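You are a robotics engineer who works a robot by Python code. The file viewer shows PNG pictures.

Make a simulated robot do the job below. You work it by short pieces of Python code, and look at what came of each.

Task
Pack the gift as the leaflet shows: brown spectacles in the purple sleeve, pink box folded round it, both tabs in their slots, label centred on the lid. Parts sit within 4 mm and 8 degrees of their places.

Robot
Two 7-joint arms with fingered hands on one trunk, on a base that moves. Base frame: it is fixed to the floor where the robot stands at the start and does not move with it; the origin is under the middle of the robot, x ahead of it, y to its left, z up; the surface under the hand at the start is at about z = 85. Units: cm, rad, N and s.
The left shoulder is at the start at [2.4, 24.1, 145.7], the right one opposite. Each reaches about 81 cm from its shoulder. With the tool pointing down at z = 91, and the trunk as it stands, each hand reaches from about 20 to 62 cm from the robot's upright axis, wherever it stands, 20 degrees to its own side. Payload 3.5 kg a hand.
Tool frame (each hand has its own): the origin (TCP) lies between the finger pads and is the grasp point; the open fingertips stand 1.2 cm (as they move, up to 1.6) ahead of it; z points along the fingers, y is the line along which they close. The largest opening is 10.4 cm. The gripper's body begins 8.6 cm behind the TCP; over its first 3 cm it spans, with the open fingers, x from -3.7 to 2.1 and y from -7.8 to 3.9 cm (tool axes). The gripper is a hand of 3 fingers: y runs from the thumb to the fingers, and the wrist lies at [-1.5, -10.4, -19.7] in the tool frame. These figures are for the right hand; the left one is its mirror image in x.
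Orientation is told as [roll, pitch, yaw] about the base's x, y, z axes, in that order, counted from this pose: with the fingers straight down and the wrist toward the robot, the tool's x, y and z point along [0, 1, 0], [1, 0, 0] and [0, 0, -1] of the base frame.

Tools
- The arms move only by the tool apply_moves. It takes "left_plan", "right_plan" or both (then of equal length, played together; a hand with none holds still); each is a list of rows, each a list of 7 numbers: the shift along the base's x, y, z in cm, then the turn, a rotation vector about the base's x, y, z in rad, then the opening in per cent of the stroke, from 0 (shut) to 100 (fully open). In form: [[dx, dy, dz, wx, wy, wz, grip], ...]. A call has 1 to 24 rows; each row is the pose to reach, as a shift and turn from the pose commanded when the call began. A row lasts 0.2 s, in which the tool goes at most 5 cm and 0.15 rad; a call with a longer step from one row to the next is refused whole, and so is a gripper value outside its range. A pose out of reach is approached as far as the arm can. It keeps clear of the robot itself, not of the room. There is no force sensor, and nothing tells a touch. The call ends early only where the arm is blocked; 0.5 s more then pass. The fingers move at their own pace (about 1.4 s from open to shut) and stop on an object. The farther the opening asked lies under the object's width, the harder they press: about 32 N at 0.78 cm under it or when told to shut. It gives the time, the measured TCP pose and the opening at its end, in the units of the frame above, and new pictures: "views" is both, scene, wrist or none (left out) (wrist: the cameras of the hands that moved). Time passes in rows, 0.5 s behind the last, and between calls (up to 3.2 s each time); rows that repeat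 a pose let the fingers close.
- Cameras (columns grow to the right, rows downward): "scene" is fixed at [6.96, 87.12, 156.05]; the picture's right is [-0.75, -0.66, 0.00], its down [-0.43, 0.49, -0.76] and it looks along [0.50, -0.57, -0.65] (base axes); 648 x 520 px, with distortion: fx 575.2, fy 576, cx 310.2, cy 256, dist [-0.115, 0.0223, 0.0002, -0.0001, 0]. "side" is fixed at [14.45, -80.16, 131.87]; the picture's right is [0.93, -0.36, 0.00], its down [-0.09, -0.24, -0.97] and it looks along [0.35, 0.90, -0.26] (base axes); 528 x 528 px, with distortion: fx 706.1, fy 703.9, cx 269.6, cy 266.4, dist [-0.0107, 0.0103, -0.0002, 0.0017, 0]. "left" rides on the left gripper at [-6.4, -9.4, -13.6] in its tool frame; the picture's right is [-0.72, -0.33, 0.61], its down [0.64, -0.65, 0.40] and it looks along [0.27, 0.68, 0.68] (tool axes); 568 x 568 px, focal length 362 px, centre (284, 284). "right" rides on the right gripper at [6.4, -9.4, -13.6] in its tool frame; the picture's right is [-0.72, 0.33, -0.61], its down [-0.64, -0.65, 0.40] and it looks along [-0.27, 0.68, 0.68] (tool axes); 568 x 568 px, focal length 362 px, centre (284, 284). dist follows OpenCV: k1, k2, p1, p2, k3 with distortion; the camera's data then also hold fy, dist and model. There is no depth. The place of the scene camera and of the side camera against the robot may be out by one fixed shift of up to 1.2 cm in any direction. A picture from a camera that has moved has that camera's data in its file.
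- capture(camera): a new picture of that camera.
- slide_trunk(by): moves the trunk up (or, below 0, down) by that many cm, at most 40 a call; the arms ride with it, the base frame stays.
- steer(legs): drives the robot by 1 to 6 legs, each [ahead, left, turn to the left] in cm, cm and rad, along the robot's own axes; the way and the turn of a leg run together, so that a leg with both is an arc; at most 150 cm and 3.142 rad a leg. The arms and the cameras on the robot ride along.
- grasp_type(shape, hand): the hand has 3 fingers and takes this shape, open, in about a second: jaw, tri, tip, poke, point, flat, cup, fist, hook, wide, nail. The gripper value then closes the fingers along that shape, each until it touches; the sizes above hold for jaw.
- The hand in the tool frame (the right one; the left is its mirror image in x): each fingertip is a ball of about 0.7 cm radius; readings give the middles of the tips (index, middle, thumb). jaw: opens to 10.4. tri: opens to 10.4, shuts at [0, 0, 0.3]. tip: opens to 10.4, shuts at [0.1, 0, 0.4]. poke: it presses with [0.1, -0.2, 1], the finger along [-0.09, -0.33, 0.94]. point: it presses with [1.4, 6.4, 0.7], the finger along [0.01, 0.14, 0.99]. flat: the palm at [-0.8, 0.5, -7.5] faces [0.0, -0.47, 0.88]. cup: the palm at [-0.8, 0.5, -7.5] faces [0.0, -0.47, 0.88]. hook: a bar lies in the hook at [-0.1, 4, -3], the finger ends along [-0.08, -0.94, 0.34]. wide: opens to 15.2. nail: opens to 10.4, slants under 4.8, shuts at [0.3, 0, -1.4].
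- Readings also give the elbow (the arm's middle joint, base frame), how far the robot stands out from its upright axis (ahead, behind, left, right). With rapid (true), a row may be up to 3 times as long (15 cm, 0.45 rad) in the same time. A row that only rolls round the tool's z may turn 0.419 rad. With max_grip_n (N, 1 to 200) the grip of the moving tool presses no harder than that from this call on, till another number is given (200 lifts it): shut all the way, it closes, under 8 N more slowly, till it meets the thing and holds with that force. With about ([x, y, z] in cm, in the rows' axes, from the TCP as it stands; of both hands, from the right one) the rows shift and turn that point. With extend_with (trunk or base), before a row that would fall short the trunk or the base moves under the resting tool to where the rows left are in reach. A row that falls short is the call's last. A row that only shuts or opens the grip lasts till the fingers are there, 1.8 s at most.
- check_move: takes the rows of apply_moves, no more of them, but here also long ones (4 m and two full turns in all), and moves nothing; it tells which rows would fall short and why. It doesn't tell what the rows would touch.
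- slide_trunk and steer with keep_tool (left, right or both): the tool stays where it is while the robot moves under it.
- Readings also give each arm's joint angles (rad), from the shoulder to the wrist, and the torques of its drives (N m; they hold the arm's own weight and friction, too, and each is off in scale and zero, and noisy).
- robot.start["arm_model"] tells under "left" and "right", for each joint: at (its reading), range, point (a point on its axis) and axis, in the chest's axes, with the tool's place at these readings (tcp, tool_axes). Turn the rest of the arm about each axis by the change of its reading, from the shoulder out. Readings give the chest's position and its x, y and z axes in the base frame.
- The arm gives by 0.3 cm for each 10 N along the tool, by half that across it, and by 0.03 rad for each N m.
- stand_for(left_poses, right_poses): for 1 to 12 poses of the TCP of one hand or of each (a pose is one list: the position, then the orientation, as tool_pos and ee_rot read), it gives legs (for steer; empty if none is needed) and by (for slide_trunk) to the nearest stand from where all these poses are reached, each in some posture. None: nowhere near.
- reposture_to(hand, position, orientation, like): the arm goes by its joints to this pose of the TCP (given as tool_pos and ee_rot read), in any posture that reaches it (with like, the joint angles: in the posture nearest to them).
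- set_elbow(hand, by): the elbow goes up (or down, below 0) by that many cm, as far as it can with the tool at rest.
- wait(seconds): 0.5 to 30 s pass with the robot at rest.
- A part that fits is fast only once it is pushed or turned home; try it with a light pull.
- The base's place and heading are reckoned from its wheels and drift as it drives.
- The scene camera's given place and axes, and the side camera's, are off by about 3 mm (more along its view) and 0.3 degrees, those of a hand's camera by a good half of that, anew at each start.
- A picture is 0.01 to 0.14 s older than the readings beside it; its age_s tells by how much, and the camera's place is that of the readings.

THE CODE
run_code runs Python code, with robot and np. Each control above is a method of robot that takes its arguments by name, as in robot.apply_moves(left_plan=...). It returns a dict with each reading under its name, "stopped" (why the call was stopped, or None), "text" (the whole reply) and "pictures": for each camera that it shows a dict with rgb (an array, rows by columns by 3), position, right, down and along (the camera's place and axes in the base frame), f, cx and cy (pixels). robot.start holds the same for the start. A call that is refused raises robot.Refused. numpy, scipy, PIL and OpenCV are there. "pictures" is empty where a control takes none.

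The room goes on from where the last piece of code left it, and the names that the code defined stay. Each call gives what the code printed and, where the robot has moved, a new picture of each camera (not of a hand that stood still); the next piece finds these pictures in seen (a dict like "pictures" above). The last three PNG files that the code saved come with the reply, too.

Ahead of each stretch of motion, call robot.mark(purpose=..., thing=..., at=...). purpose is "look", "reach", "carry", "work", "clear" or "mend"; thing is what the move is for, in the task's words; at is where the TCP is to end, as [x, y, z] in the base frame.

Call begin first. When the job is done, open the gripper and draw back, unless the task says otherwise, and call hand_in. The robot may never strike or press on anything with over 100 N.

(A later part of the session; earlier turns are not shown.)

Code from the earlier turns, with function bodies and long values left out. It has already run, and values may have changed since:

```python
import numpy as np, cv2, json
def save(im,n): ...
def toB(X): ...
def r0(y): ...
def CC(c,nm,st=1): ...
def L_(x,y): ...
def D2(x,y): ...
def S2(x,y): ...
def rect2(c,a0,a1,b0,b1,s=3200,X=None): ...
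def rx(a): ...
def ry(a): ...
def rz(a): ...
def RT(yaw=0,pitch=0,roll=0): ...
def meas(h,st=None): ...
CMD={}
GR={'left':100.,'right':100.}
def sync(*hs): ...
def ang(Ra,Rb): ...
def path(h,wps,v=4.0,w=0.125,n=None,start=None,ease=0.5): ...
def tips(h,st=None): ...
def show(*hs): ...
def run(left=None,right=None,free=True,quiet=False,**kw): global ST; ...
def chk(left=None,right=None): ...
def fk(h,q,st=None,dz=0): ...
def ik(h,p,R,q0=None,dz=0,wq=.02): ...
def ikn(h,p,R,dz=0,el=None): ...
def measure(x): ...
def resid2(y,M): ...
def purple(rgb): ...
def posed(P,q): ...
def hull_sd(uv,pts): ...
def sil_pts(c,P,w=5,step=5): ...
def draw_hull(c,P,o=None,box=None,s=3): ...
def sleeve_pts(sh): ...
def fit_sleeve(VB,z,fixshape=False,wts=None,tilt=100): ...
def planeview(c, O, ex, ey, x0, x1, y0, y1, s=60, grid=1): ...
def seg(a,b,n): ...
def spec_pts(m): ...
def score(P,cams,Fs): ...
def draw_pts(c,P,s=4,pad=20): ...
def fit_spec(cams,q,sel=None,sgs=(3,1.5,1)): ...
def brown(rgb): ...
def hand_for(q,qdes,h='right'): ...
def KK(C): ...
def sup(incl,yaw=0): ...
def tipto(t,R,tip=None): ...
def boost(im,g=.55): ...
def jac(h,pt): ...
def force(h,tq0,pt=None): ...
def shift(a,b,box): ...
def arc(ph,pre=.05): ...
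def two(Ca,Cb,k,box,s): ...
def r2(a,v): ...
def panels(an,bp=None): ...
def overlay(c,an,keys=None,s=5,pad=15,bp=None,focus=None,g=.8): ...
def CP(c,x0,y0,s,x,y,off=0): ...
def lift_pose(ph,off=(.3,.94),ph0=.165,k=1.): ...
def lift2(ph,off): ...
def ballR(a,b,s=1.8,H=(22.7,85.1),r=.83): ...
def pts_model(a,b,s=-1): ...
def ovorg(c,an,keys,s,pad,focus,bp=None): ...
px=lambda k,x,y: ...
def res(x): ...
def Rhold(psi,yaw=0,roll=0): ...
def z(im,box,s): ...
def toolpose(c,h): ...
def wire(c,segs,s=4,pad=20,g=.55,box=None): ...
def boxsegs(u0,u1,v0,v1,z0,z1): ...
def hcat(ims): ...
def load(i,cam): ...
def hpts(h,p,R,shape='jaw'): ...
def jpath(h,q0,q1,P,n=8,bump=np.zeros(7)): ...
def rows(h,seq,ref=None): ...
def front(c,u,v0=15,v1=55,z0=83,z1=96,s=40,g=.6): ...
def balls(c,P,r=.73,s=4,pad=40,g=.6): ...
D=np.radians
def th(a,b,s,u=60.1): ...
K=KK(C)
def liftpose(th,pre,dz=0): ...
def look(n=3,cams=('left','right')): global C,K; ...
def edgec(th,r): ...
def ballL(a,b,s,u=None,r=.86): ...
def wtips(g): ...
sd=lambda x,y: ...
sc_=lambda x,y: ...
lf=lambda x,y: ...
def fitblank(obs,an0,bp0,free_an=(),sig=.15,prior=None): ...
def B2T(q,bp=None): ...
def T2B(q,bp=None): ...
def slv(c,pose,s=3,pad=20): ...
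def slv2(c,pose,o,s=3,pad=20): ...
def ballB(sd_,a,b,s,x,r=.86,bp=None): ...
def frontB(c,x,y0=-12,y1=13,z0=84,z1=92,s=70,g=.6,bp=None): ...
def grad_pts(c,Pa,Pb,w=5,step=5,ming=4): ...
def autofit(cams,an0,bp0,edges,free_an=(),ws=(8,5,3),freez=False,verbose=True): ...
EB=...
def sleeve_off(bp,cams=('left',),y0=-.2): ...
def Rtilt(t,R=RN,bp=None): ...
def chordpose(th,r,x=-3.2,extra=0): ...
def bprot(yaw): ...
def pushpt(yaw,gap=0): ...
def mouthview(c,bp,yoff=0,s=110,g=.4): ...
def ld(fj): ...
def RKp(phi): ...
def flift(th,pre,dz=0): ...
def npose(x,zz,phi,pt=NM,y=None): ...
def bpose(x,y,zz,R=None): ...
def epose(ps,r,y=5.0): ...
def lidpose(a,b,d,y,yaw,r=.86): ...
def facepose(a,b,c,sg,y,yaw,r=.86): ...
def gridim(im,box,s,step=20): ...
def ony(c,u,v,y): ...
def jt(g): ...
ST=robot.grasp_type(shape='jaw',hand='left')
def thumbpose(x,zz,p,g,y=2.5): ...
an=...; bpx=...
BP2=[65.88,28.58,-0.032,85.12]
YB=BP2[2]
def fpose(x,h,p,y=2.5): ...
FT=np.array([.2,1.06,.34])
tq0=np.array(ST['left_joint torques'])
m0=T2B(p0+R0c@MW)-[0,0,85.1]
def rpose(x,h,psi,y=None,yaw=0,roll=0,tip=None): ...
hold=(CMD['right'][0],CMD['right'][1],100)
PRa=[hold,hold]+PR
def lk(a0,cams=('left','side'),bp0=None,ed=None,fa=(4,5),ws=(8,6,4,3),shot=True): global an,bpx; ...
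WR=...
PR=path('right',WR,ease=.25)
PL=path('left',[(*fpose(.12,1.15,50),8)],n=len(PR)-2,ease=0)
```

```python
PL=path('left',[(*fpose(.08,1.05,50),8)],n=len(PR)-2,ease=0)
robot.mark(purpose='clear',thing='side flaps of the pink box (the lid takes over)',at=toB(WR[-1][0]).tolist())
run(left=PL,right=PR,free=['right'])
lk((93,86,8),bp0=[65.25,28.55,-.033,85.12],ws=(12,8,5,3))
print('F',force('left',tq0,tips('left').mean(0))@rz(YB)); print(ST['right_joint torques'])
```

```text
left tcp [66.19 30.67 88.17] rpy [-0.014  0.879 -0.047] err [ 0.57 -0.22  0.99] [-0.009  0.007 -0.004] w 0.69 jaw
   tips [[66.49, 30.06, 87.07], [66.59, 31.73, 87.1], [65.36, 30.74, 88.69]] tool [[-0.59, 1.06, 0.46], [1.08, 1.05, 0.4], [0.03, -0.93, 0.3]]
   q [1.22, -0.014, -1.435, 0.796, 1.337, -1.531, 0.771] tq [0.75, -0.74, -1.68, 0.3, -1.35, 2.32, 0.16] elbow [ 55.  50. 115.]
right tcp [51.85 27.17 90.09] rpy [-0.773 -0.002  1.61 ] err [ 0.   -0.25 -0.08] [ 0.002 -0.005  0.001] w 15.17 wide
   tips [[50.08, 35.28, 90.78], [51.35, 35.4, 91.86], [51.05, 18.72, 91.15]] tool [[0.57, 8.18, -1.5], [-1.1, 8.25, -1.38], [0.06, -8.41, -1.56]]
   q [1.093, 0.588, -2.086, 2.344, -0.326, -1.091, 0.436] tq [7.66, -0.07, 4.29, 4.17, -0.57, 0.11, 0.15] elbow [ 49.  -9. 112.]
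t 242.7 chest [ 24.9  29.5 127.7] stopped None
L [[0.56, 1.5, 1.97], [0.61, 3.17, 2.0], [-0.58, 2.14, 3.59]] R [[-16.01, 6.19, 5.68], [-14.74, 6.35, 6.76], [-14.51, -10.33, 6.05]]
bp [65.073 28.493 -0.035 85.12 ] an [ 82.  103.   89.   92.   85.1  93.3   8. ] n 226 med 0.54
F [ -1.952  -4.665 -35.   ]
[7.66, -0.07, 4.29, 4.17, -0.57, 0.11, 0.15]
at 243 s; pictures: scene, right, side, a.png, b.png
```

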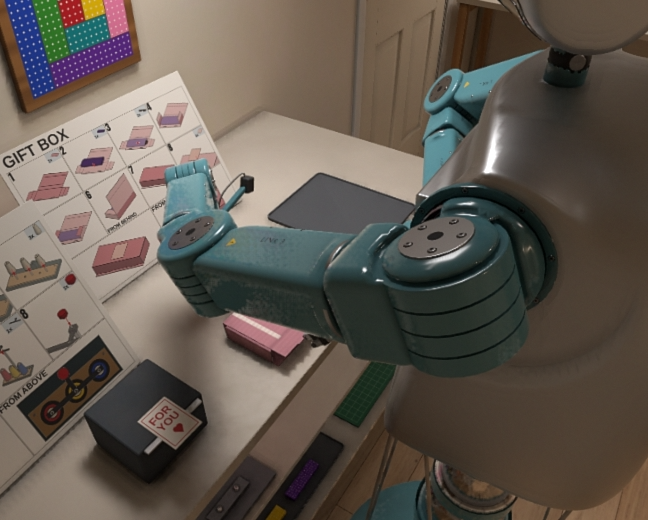

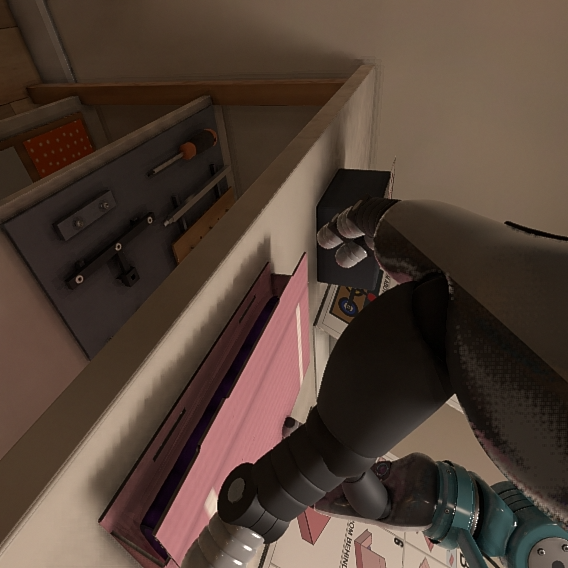

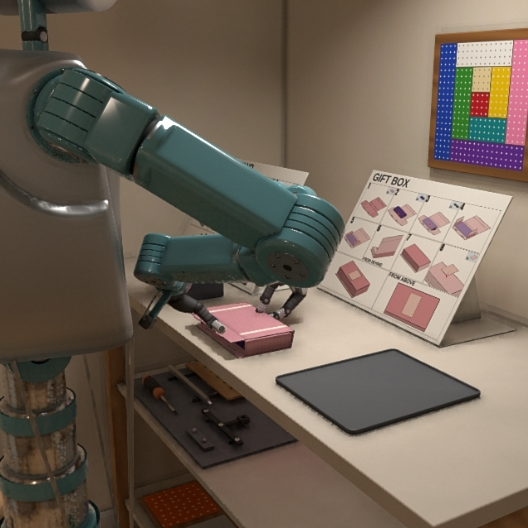

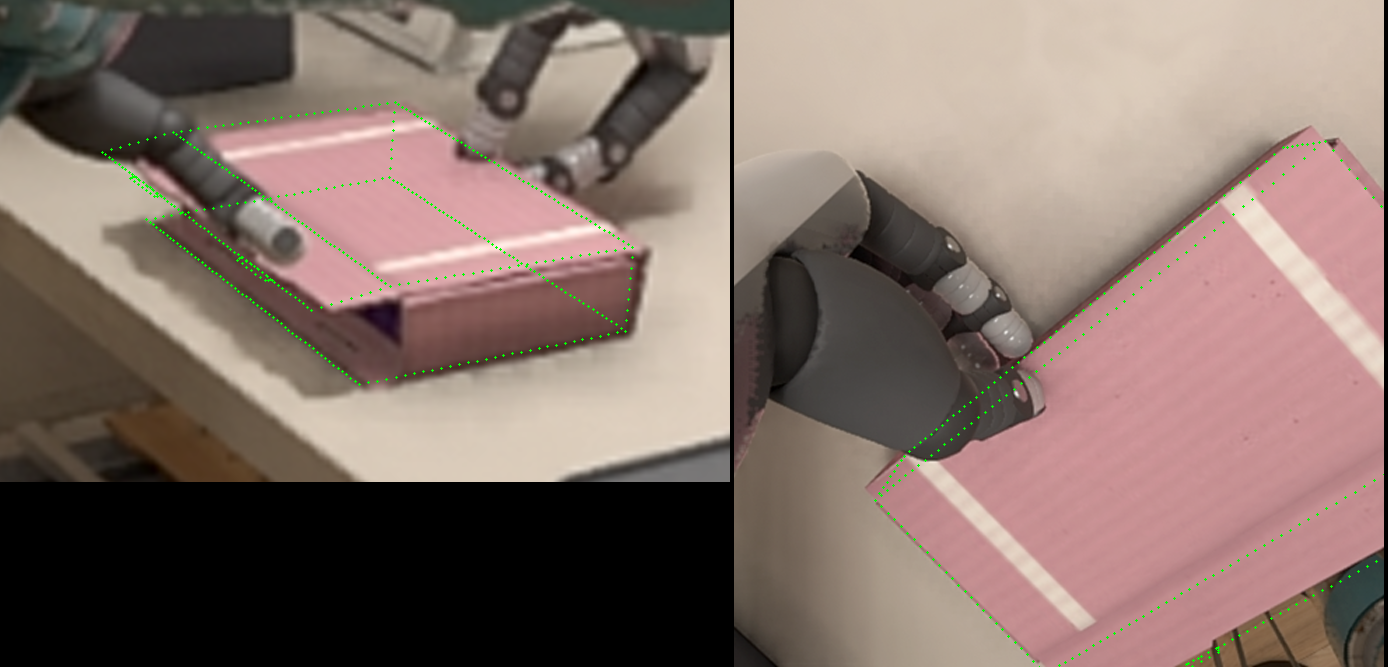

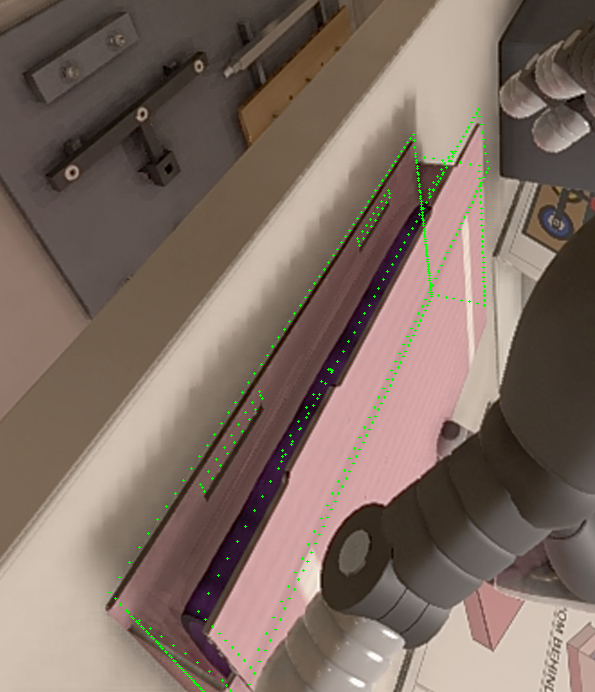

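```python
ED=EB[:2]+[('base',3),('slotR',0),('slotR',2),('back',0),('back',1),('back',3),('lid',0),('lid',1),('lid',2),('front',0),('front',1),('front',2)]
lk((78,101,3),cams=('left','side','right'),bp0=[65.3,28.55,-.034,85.12],ws=(5,4,3),ed=ED,fa=(4,5,6))
save(hcat([gridim(K['left']['rgb'],(450,165,568,260),7,20),gridim(K['side']['rgb'],(215,315,305,365),10,10)]),'c.png')
```

```text
L [[0.56, 1.5, 1.97], [0.61, 3.17, 2.0], [-0.58, 2.14, 3.59]] R [[-16.01, 6.19, 5.68], [-14.74, 6.35, 6.76], [-14.51, -10.33, 6.05]]
bp [65.083 28.477 -0.035 85.121] an [ 82.  103.   89.   92.   74.4 105.3  -2.2] n 681 med 0.93
at 243 s; pictures: a.png, b.png, c.png
```

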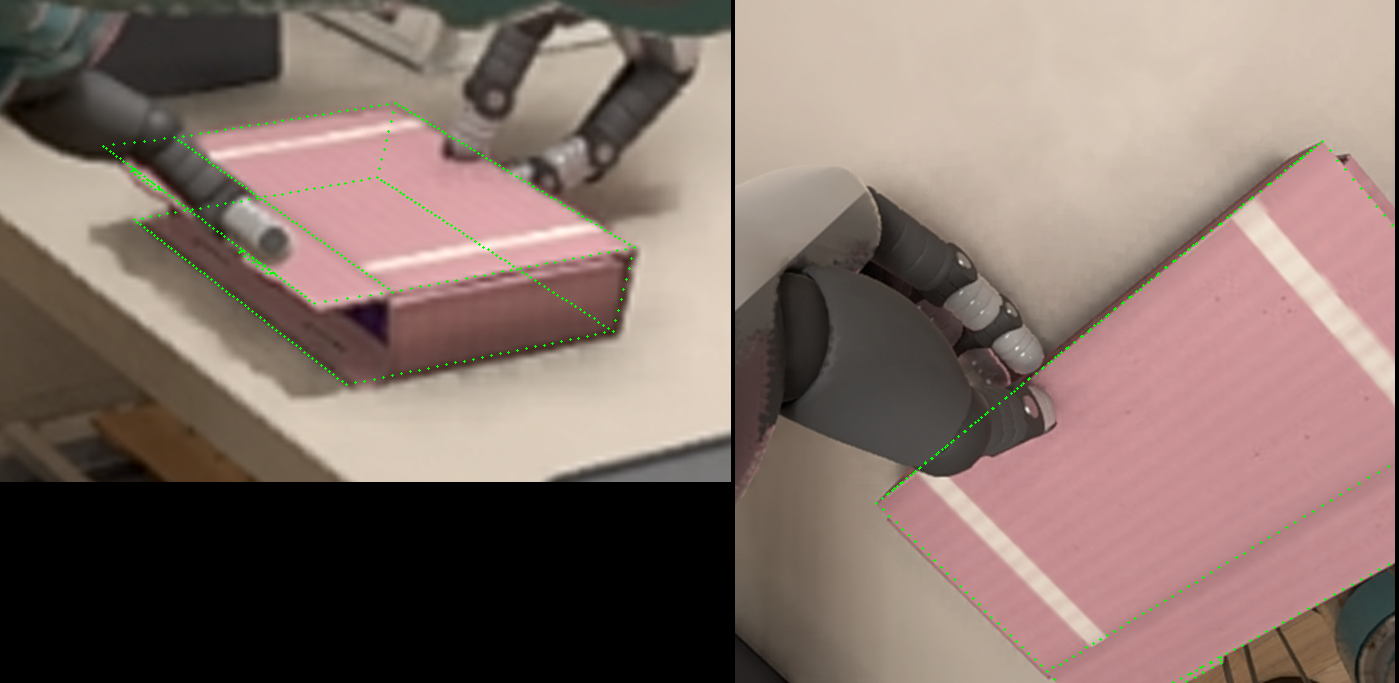

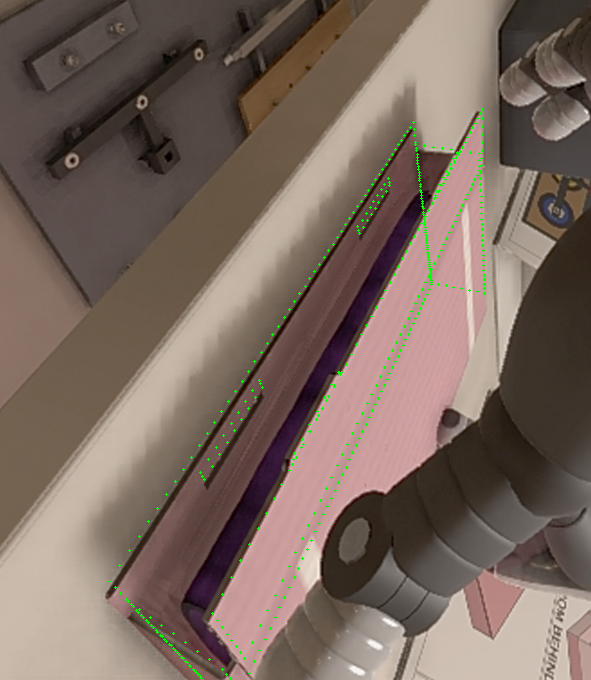

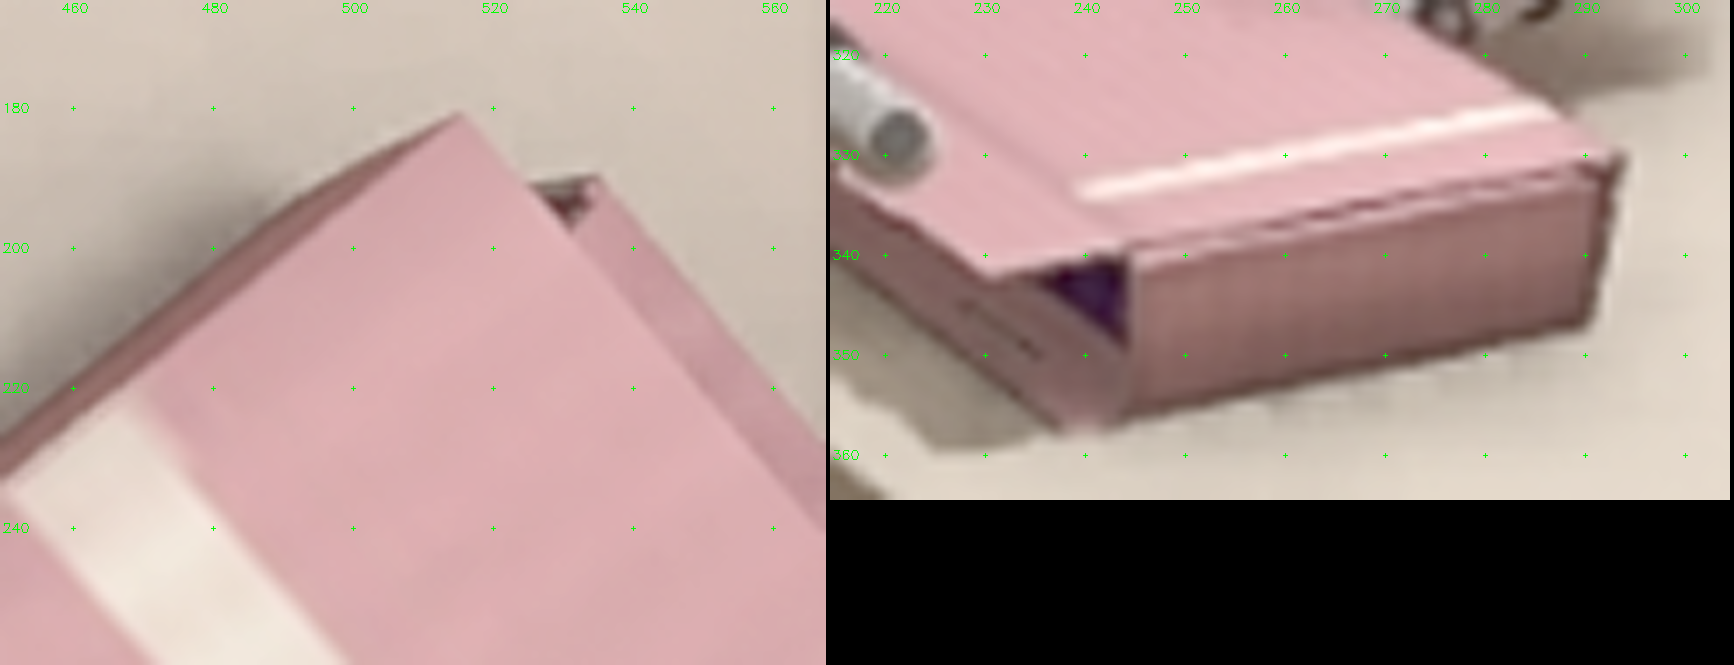

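```python
BP2=[65.1,28.49,-0.035,85.12]; ex=rz(BP2[2])[:,0]; ey=rz(BP2[2])[:,1]; YB=BP2[2]
robot.mark(purpose='reach',thing='front lip of the pink box',at=toB(B2T([-10.2,-1,86])).tolist())
ST=robot.grasp_type(shape='tip',hand='right'); GR['right']=100; sync('right'); show()
look(4,['left','right','side','scene'])
print('L',(T2B(tips('left'))-[0,0,85.1]).round(2).tolist(),'R',(T2B(tips('right'))-[0,0,85.1]).round(2).tolist())
print('F',force('left',tq0,tips('left').mean(0))@rz(YB))
save(hcat([z(K['side']['rgb'],(150,270,310,370),6),balls(K['right'],tips('right'),s=1.5,pad=150)]),'a.png')
```

```text
left tcp [66.22 30.69 88.11] rpy [-0.014  0.879 -0.045] err [ 0.61 -0.2   0.93] [-0.009  0.007 -0.002] w 0.7 jaw
   tips [[66.52, 30.08, 87.01], [66.62, 31.75, 87.04], [65.28, 30.62, 88.77]] tool [[-0.59, 1.06, 0.46], [1.08, 1.05, 0.4], [-0.11, -1.11, 0.3]]
   q [1.218, -0.014, -1.435, 0.794, 1.337, -1.531, 0.77] tq [1.42, -1.56, -1.54, 0.24, -1.06, 1.76, 0.11] elbow [ 55.  50. 115.]
right tcp [51.86 27.2  90.07] rpy [-0.773 -0.002  1.61 ] err [0. 0. 0.] [0. 0. 0.] w 10.2 tip
   tips [[51.73, 33.09, 89.97], [49.29, 26.82, 93.99], [52.15, 21.16, 89.93]] tool [[0.0, 5.89, 0.15], [-0.89, -0.27, -4.61], [0.05, -6.04, 0.13]]
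   q [1.093, 0.586, -2.086, 2.344, -0.326, -1.091, 0.436] tq [8.02, 0.78, 4.42, 4.28, -0.51, 0.1, 0.12] elbow [ 48.  -9. 112.]
t 243.6 chest [ 24.9  29.5 127.7] stopped None
L [[1.36, 1.64, 1.91], [1.4, 3.31, 1.94], [0.1, 2.13, 3.67]] R [[-13.52, 4.13, 4.87], [-15.74, -2.23, 8.89], [-12.69, -7.78, 4.83]]
F [ -3.758  -4.134 -31.9  ]
at 244 s; pictures: scene, right, side, a.png
```

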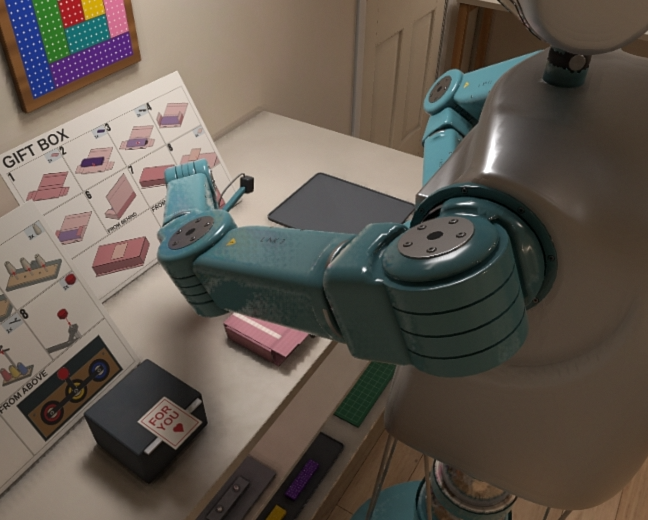

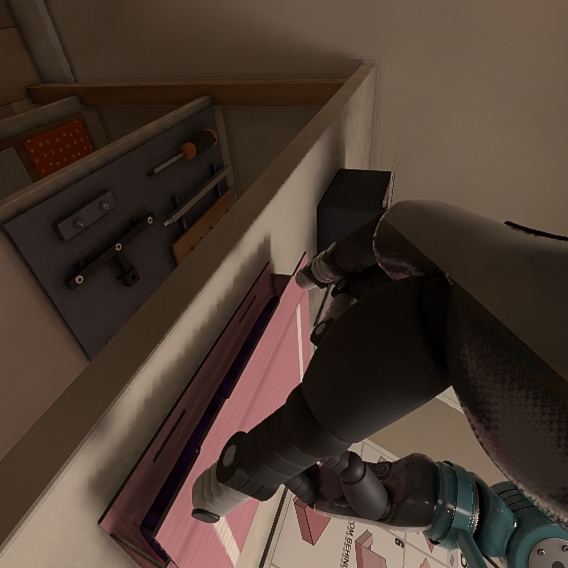

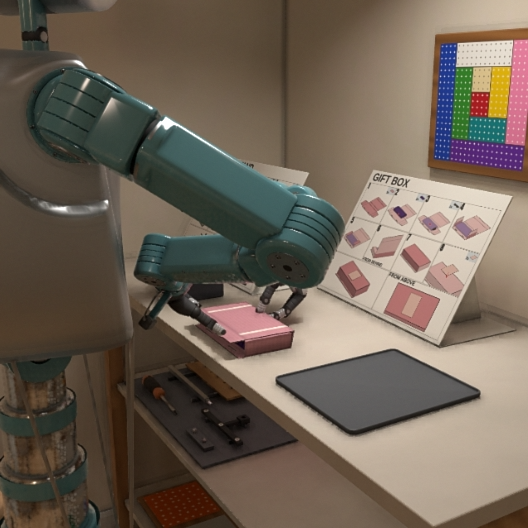

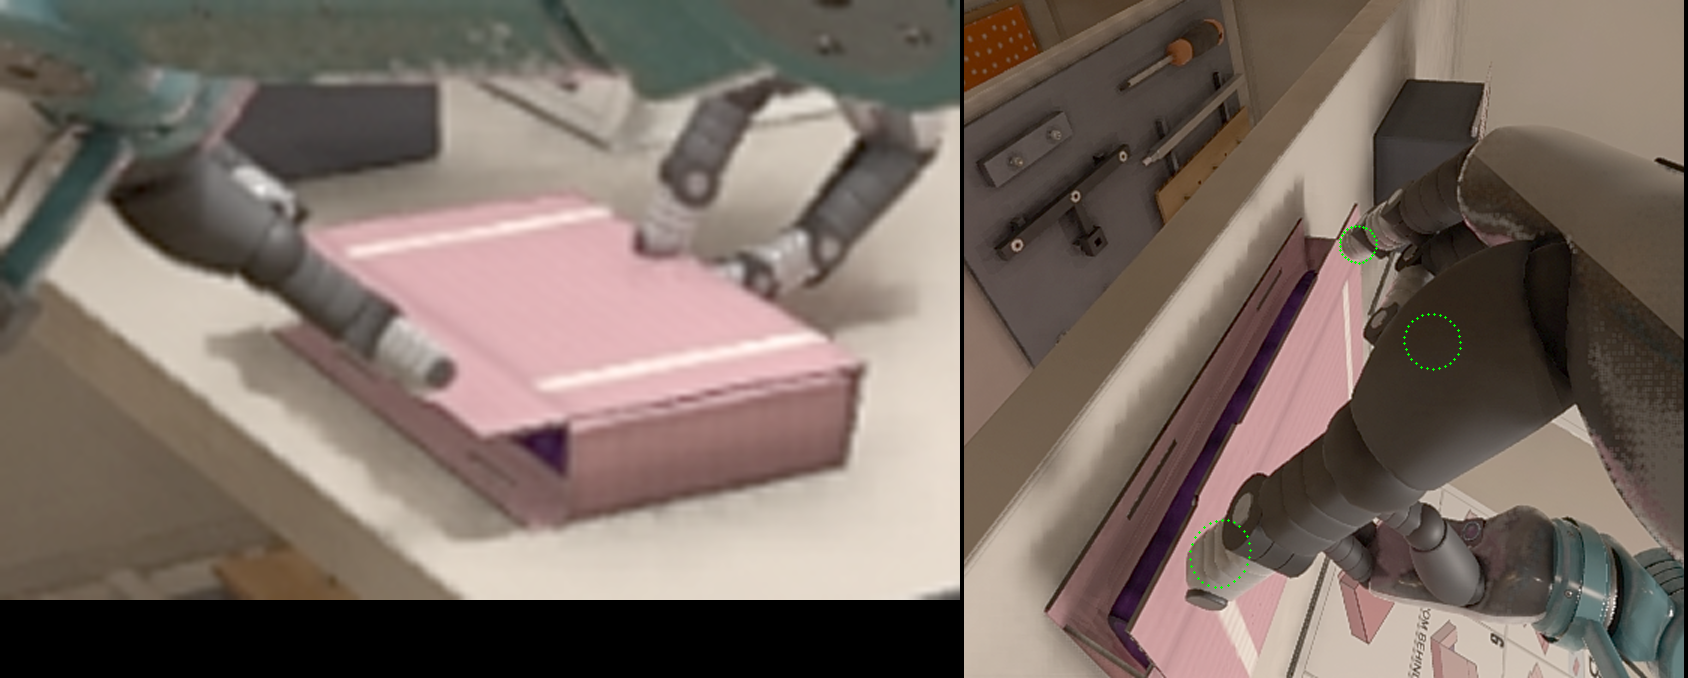

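```python
RTH=np.array([.05,-6.04,.13]); RIX=np.array([0,5.89,.15])
KP=np.array([RTH,[0,-6.2,-2.3],RIX,[-1.1,3.5,-2.8],[-1,1.2,-2.8]])
def tpose(x,y,h,psi,yaw,roll=0): return rpose(x,h,psi,y=y,yaw=D(yaw),roll=D(roll),tip=RTH)
WR=[(*tpose(-13.3,-2.5,4.0,46,14,3),100,2.5),(*tpose(-13.1,1.0,1.5,39,22,6),100,1.5),(*tpose(-10.9,1.8,1.25,30,22,6),100,1.0),(*tpose(-10.15,2,.95,28,22,6),100,.5),(*tpose(-10.1,2,.0,28,22,6),100,.4)]
PR=path('right',WR,ease=.3); print(len(PR)); chk(right=PR)
for p_,R_,g in PR: print((T2B(p_+KP@R_.T)-[0,0,85.1]).round(1).tolist(),(p_+R_@[-1.5,-10.4,-19.7]).round(1))
```

```text
13
every row is in reach
right fingertips at the last pose, as now bent (base frame): [[44.2, 49.3, 86.3], [44.0, 41.8, 88.7], [49.7, 38.9, 85.1]]
[[-13.0, -5.7, 4.6], [-14.7, -6.1, 6.4], [-14.6, 6.1, 4.9], [-15.5, 3.5, 7.7], [-15.3, 1.3, 7.6]] [ 39.7  17.4 105. ]
[[-13.3, -3.7, 4.3], [-14.9, -4.3, 6.1], [-15.5, 8.0, 4.8], [-16.3, 5.3, 7.6], [-15.9, 3.0, 7.4]] [ 40.   18.3 104.6]
[[-13.3, -2.1, 3.9], [-14.9, -2.8, 5.6], [-16.3, 9.4, 4.6], [-16.9, 6.6, 7.3], [-16.4, 4.4, 7.1]] [ 40.4  18.9 103.9]
[[-13.3, -0.7, 2.9], [-14.9, -1.5, 4.6], [-16.8, 10.7, 3.9], [-17.4, 7.8, 6.5], [-16.8, 5.6, 6.2]] [ 40.3  19.5 102.3]
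[[-13.2, 0.5, 1.9], [-14.8, -0.4, 3.5], [-17.3, 11.7, 3.0], [-17.8, 8.7, 5.5], [-17.1, 6.5, 5.2]] [ 40.3  19.7 100.6]
[[-13.0, 1.2, 1.4], [-14.6, 0.2, 2.9], [-17.4, 12.2, 2.7], [-17.9, 9.1, 5.1], [-17.2, 7.0, 4.8]] [40.3 19.7 99.4]
[[-12.0, 1.5, 1.4], [-13.8, 0.5, 2.7], [-16.4, 12.5, 2.6], [-17.2, 9.4, 4.9], [-16.3, 7.3, 4.6]] [40.4 19.8 98.3]
[[-11.0, 1.8, 1.3], [-12.8, 0.7, 2.5], [-15.4, 12.8, 2.5], [-16.3, 9.6, 4.7], [-15.4, 7.5, 4.4]] [40.8 19.9 97.3]
[[-10.4, 1.9, 1.1], [-12.3, 0.9, 2.3], [-14.8, 12.9, 2.4], [-15.8, 9.7, 4.5], [-14.9, 7.6, 4.2]] [41.  20.  96.7]
[[-10.2, 2.0, 1.0], [-12.0, 0.9, 2.1], [-14.6, 13.0, 2.2], [-15.5, 9.8, 4.3], [-14.7, 7.7, 4.0]] [41.1 20.  96.2]
[[-10.1, 2.0, 0.7], [-12.0, 0.9, 1.9], [-14.5, 13.0, 2.0], [-15.5, 9.8, 4.1], [-14.7, 7.7, 3.7]] [41.2 20.  96. ]
[[-10.1, 2.0, 0.4], [-12.0, 0.9, 1.5], [-14.5, 13.0, 1.6], [-15.5, 9.8, 3.7], [-14.7, 7.7, 3.4]] [41.2 20.  95.6]
[[-10.1, 2.0, 0.0], [-12.0, 0.9, 1.2], [-14.5, 13.0, 1.3], [-15.5, 9.8, 3.4], [-14.6, 7.7, 3.0]] [41.2 20.  95.3]
at 244 s; pictures: scene, side
```

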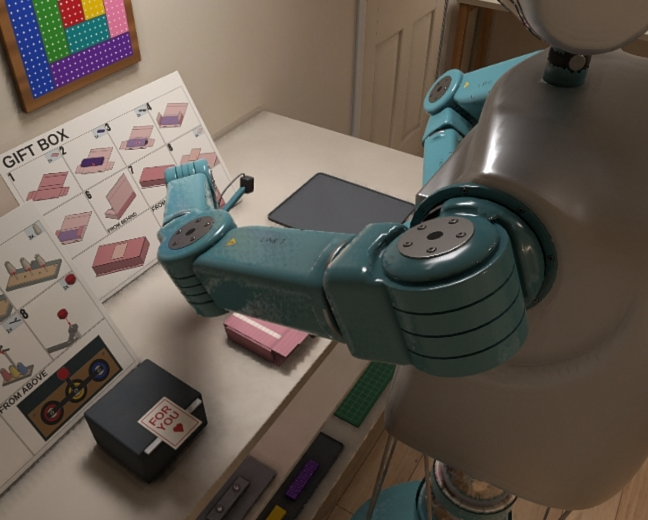

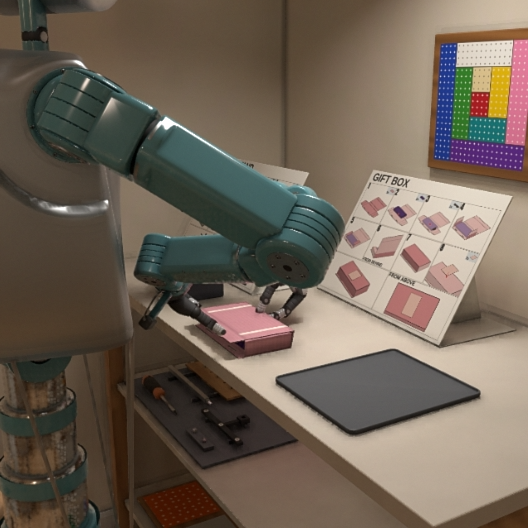

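```python
WR=[(*tpose(-13.35,-2.5,4.0,45,13,3),100,2.5),(*tpose(-13.15,1.0,1.4,37,21,5),100,1.5),(*tpose(-11.1,1.8,1.1,27,21,5),100,1.0),(*tpose(-10.25,2,.95,26,21,5),100,.5),(*tpose(-10.2,2,.05,26,21,5),100,.4)]
PR=path('right',WR,ease=.3); print(len(PR)); chk(right=PR)
tqr0=np.array(ST['right_joint torques'])
robot.mark(purpose='reach',thing='front lip of the pink box',at=toB(WR[-1][0]).tolist())
run(right=PR,free=False)
lk((76,103,0),cams=('left','side'),ws=(5,4,3),ed=ED,fa=(4,5,6))
print('F',force('left',tq0,tips('left').mean(0))@rz(YB),force('right',tqr0,tips('right')[2])@rz(YB))
```

```text
13
every row is in reach
right fingertips at the last pose, as now bent (base frame): [[44.3, 49.5, 86.2], [43.8, 41.9, 88.6], [49.6, 38.9, 85.1]]
right tcp [52.87 36.68 85.93] rpy [-1.113 -0.076  1.901] err [-0.07  0.19  0.15] [-0.012  0.    -0.001] w 10.41 tip
   tips [[51.12, 42.2, 86.3], [49.49, 34.87, 88.83], [55.08, 31.07, 85.83]] tool [[0.0, 5.8, 0.15], [-0.96, -0.4, -4.69], [-0.44, -6.02, 0.09]]
   q [0.902, 0.398, -2.075, 1.908, -0.895, -0.794, 0.548] tq [7.24, 0.27, 2.92, 2.51, 0.42, -0.12, 0.41] elbow [ 47.  -4. 107.]
t 246.9 chest [ 24.9  29.5 127.6] stopped None
L [[1.18, 1.47, 1.86], [1.22, 3.14, 1.88], [-0.21, 2.07, 3.81]] R [[-14.46, 13.21, 1.2], [-15.83, 5.83, 3.73], [-10.1, 2.23, 0.73]]
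bp [65.075 28.422 -0.039 85.12 ] an [ 82.  103.   89.   92.   79.3 101.1  -4.3] n 327 med 0.41
F [ -2.257  -1.28  -29.2  ] [ 1.95   1.469 -5.8  ]
at 247 s; pictures: scene, right, side, a.png, b.png
```

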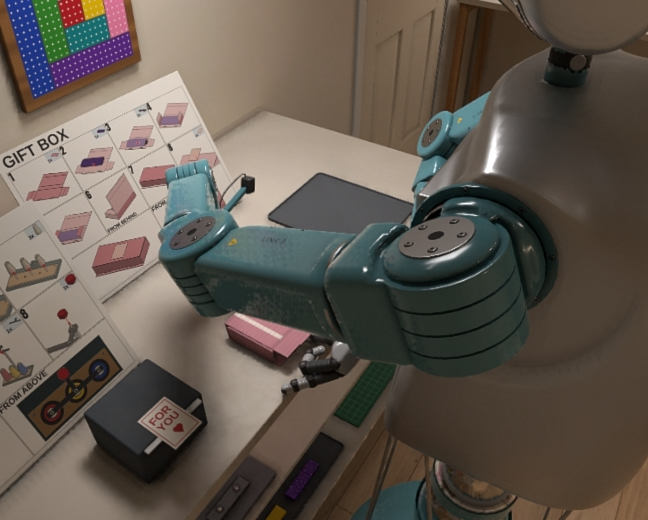

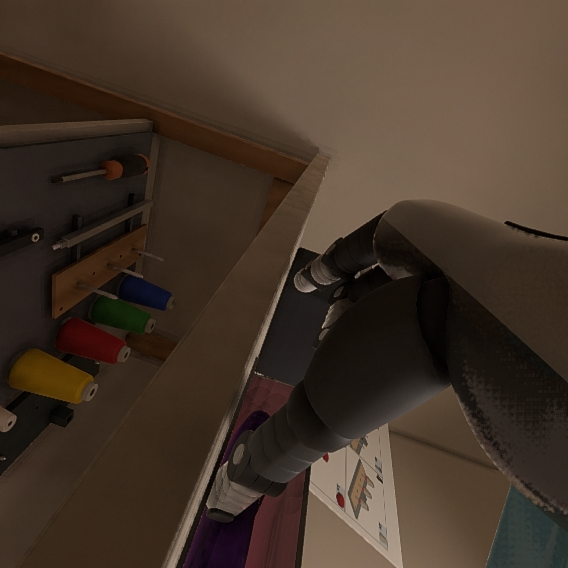

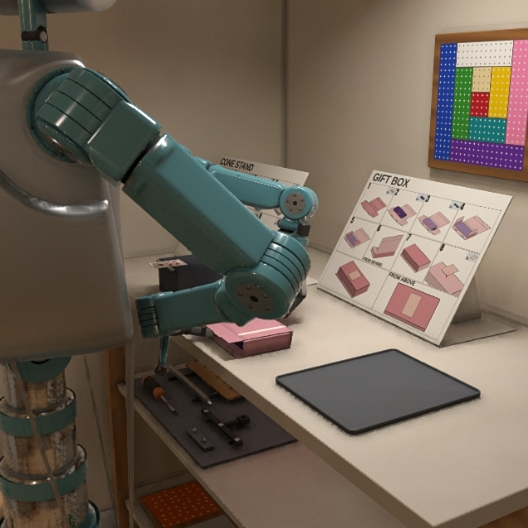

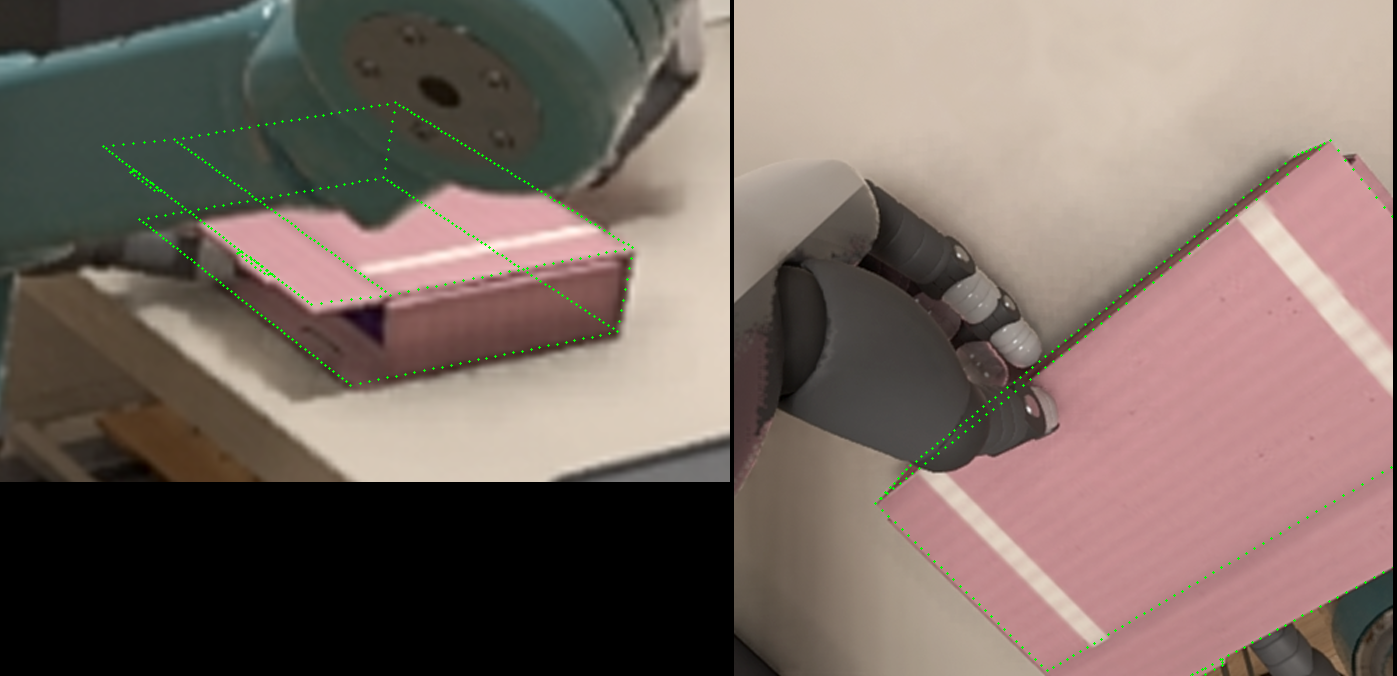

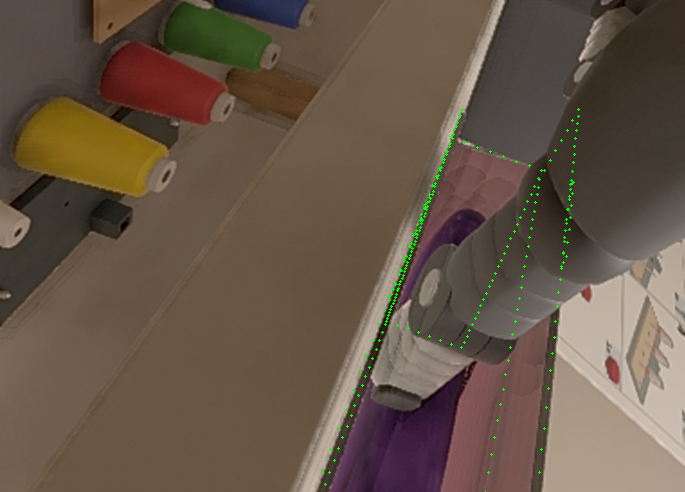

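```python
def rel(h,dx=0,dz=0,dy=0,base=None):
    p,R=base or CMD[h]; return p+ex*dx+ey*dy+[0,0,dz],R
PL=path('left',[(*rel('left',-.05,.3),8,.2),(*rel('left',-1.2,.45),8,.3)],n=6,ease=.2)
PR=path('right',[(*rel('right',.05,-.25),100)],n=2,ease=0)
robot.mark(purpose='mend',thing='back wall of the pink box (push it upright)',at=toB(PL[-1][0]).tolist())
run(left=PL,right=PR,free=False)
lk((89,91,-2),cams=('left','side'),ws=(6,4,3),ed=ED,fa=(4,5,6))
print('F',force('left',tq0,tips('left').mean(0))@rz(YB),force('right',tqr0,tips('right')[2])@rz(YB))
```

```text
left tcp [65.22 30.71 88.27] rpy [-0.009  0.864 -0.042] err [ 0.81 -0.22  0.64] [-0.006 -0.008 -0.003] w 0.78 jaw
   tips [[65.54, 30.1, 87.17], [65.8, 31.74, 87.2], [64.19, 30.65, 89.01]] tool [[-0.59, 1.06, 0.46], [1.06, 1.16, 0.28], [-0.1, -1.23, 0.3]]
   q [1.208, 0.037, -1.438, 0.923, 1.319, -1.536, 0.845] tq [4.23, -1.2, -0.65, 1.54, 0.92, -1.22, -0.05] elbow [ 55.  52. 115.]
right tcp [52.99 36.52 85.63] rpy [-1.114 -0.071  1.897] err [0.01 0.03 0.1 ] [-0.016 -0.002 -0.005] w 9.68 tip
   tips [[51.26, 42.05, 85.98], [49.6, 34.73, 88.52], [55.24, 31.06, 85.63]] tool [[0.0, 5.8, 0.15], [-0.96, -0.4, -4.69], [-0.54, -5.88, 0.16]]
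   q [0.902, 0.396, -2.077, 1.908, -0.888, -0.801, 0.534] tq [5.98, 0.95, 2.99, 1.46, 0.55, 0.31, 0.68] elbow [ 47.  -4. 107.]
t 248.6 chest [ 24.8  29.5 127.7] stopped None
L [[0.38, 1.62, 2.07], [0.58, 3.27, 2.1], [-0.98, 2.13, 3.91]] R [[-14.3, 13.07, 0.88], [-15.71, 5.7, 3.42], [-9.94, 2.22, 0.53]]
bp [64.812 28.398 -0.037 85.12 ] an [ 82.  103.   89.   92.   77.3 101.9  28.8] n 266 med 0.66
F [-12.548   1.162 -15.9  ] [ 2.997  3.007 -9.5  ]
at 254 s; pictures: scene, right, left, side, a.png, b.png
```

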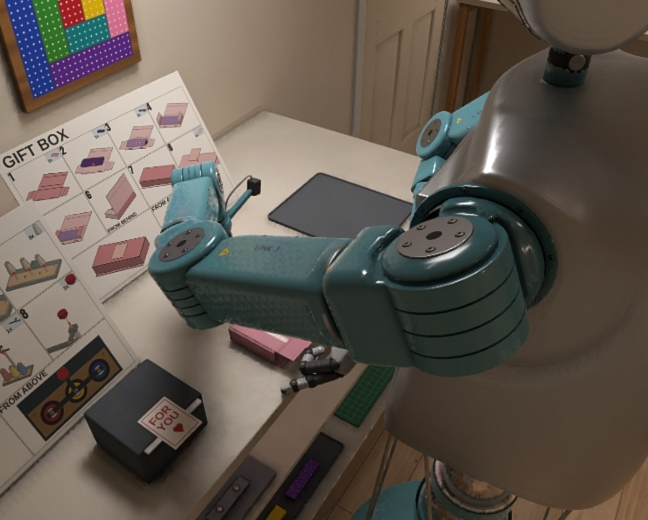

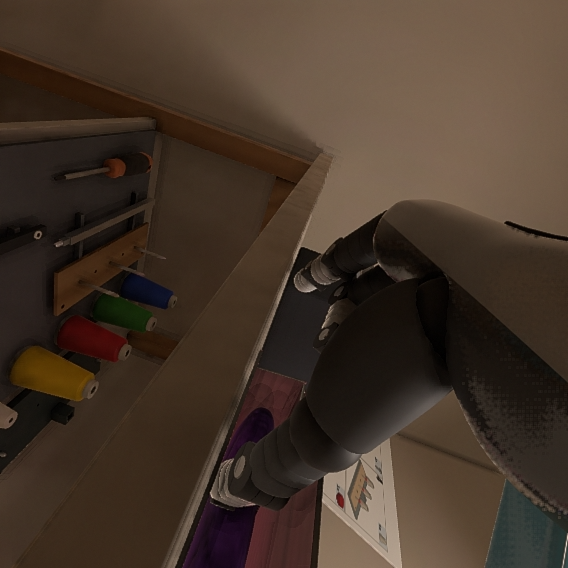

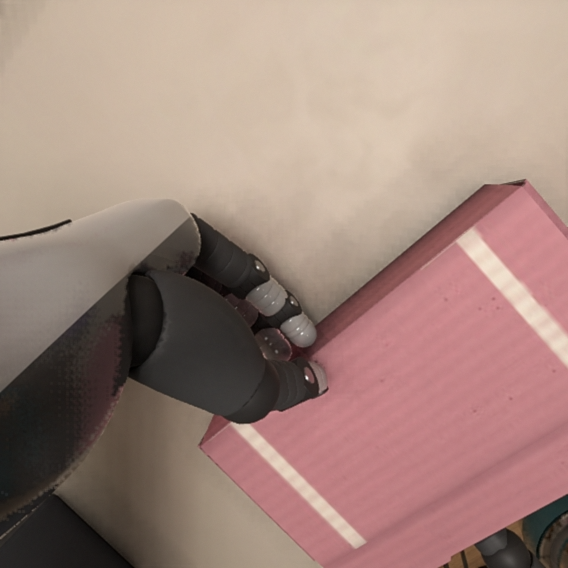

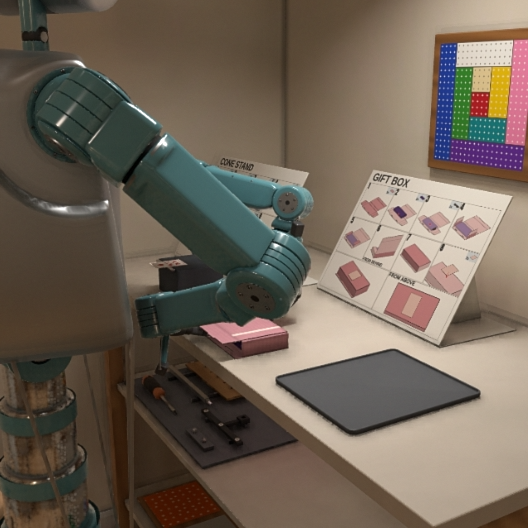

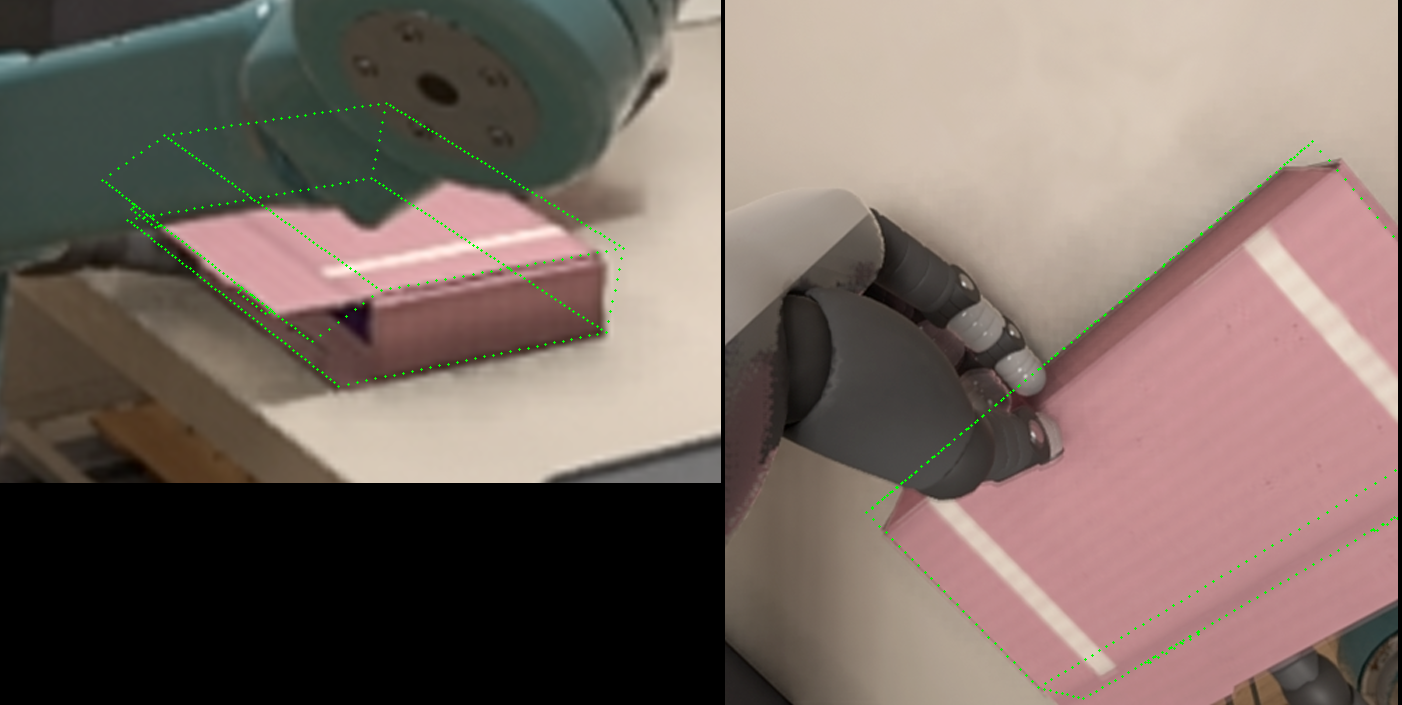

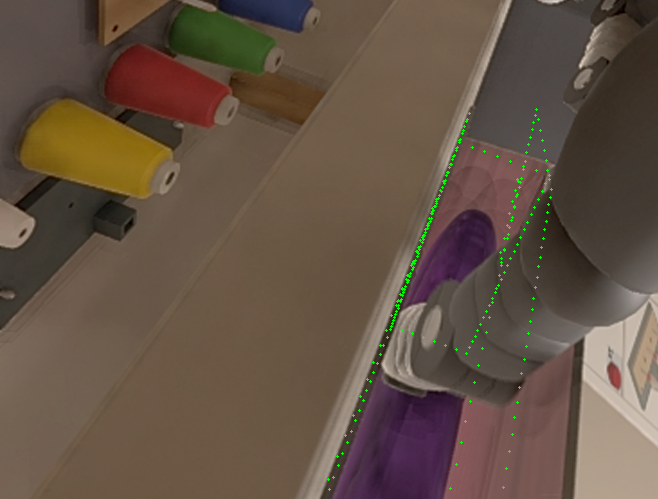

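```python
lk((94,86,-2),cams=('left','side'),bp0=[64.82,28.4,-.037,85.12],ws=(5,4,3),ed=ED,fa=(4,5,6))
save(hcat([gridim(K['right']['rgb'],(150,340,340,568),4,20),z(K['scene']['rgb'],(215,310,360,410),7)]),'c.png')
```

```text
L [[0.38, 1.62, 2.07], [0.58, 3.27, 2.1], [-0.98, 2.13, 3.91]] R [[-14.3, 13.07, 0.88], [-15.71, 5.7, 3.42], [-9.94, 2.22, 0.53]]
bp [64.619 28.518 -0.032 85.12 ] an [ 82.  103.   89.   92.   95.2  85.2  -4.9] n 340 med 0.57
at 261 s; pictures: a.png, b.png, c.png
```

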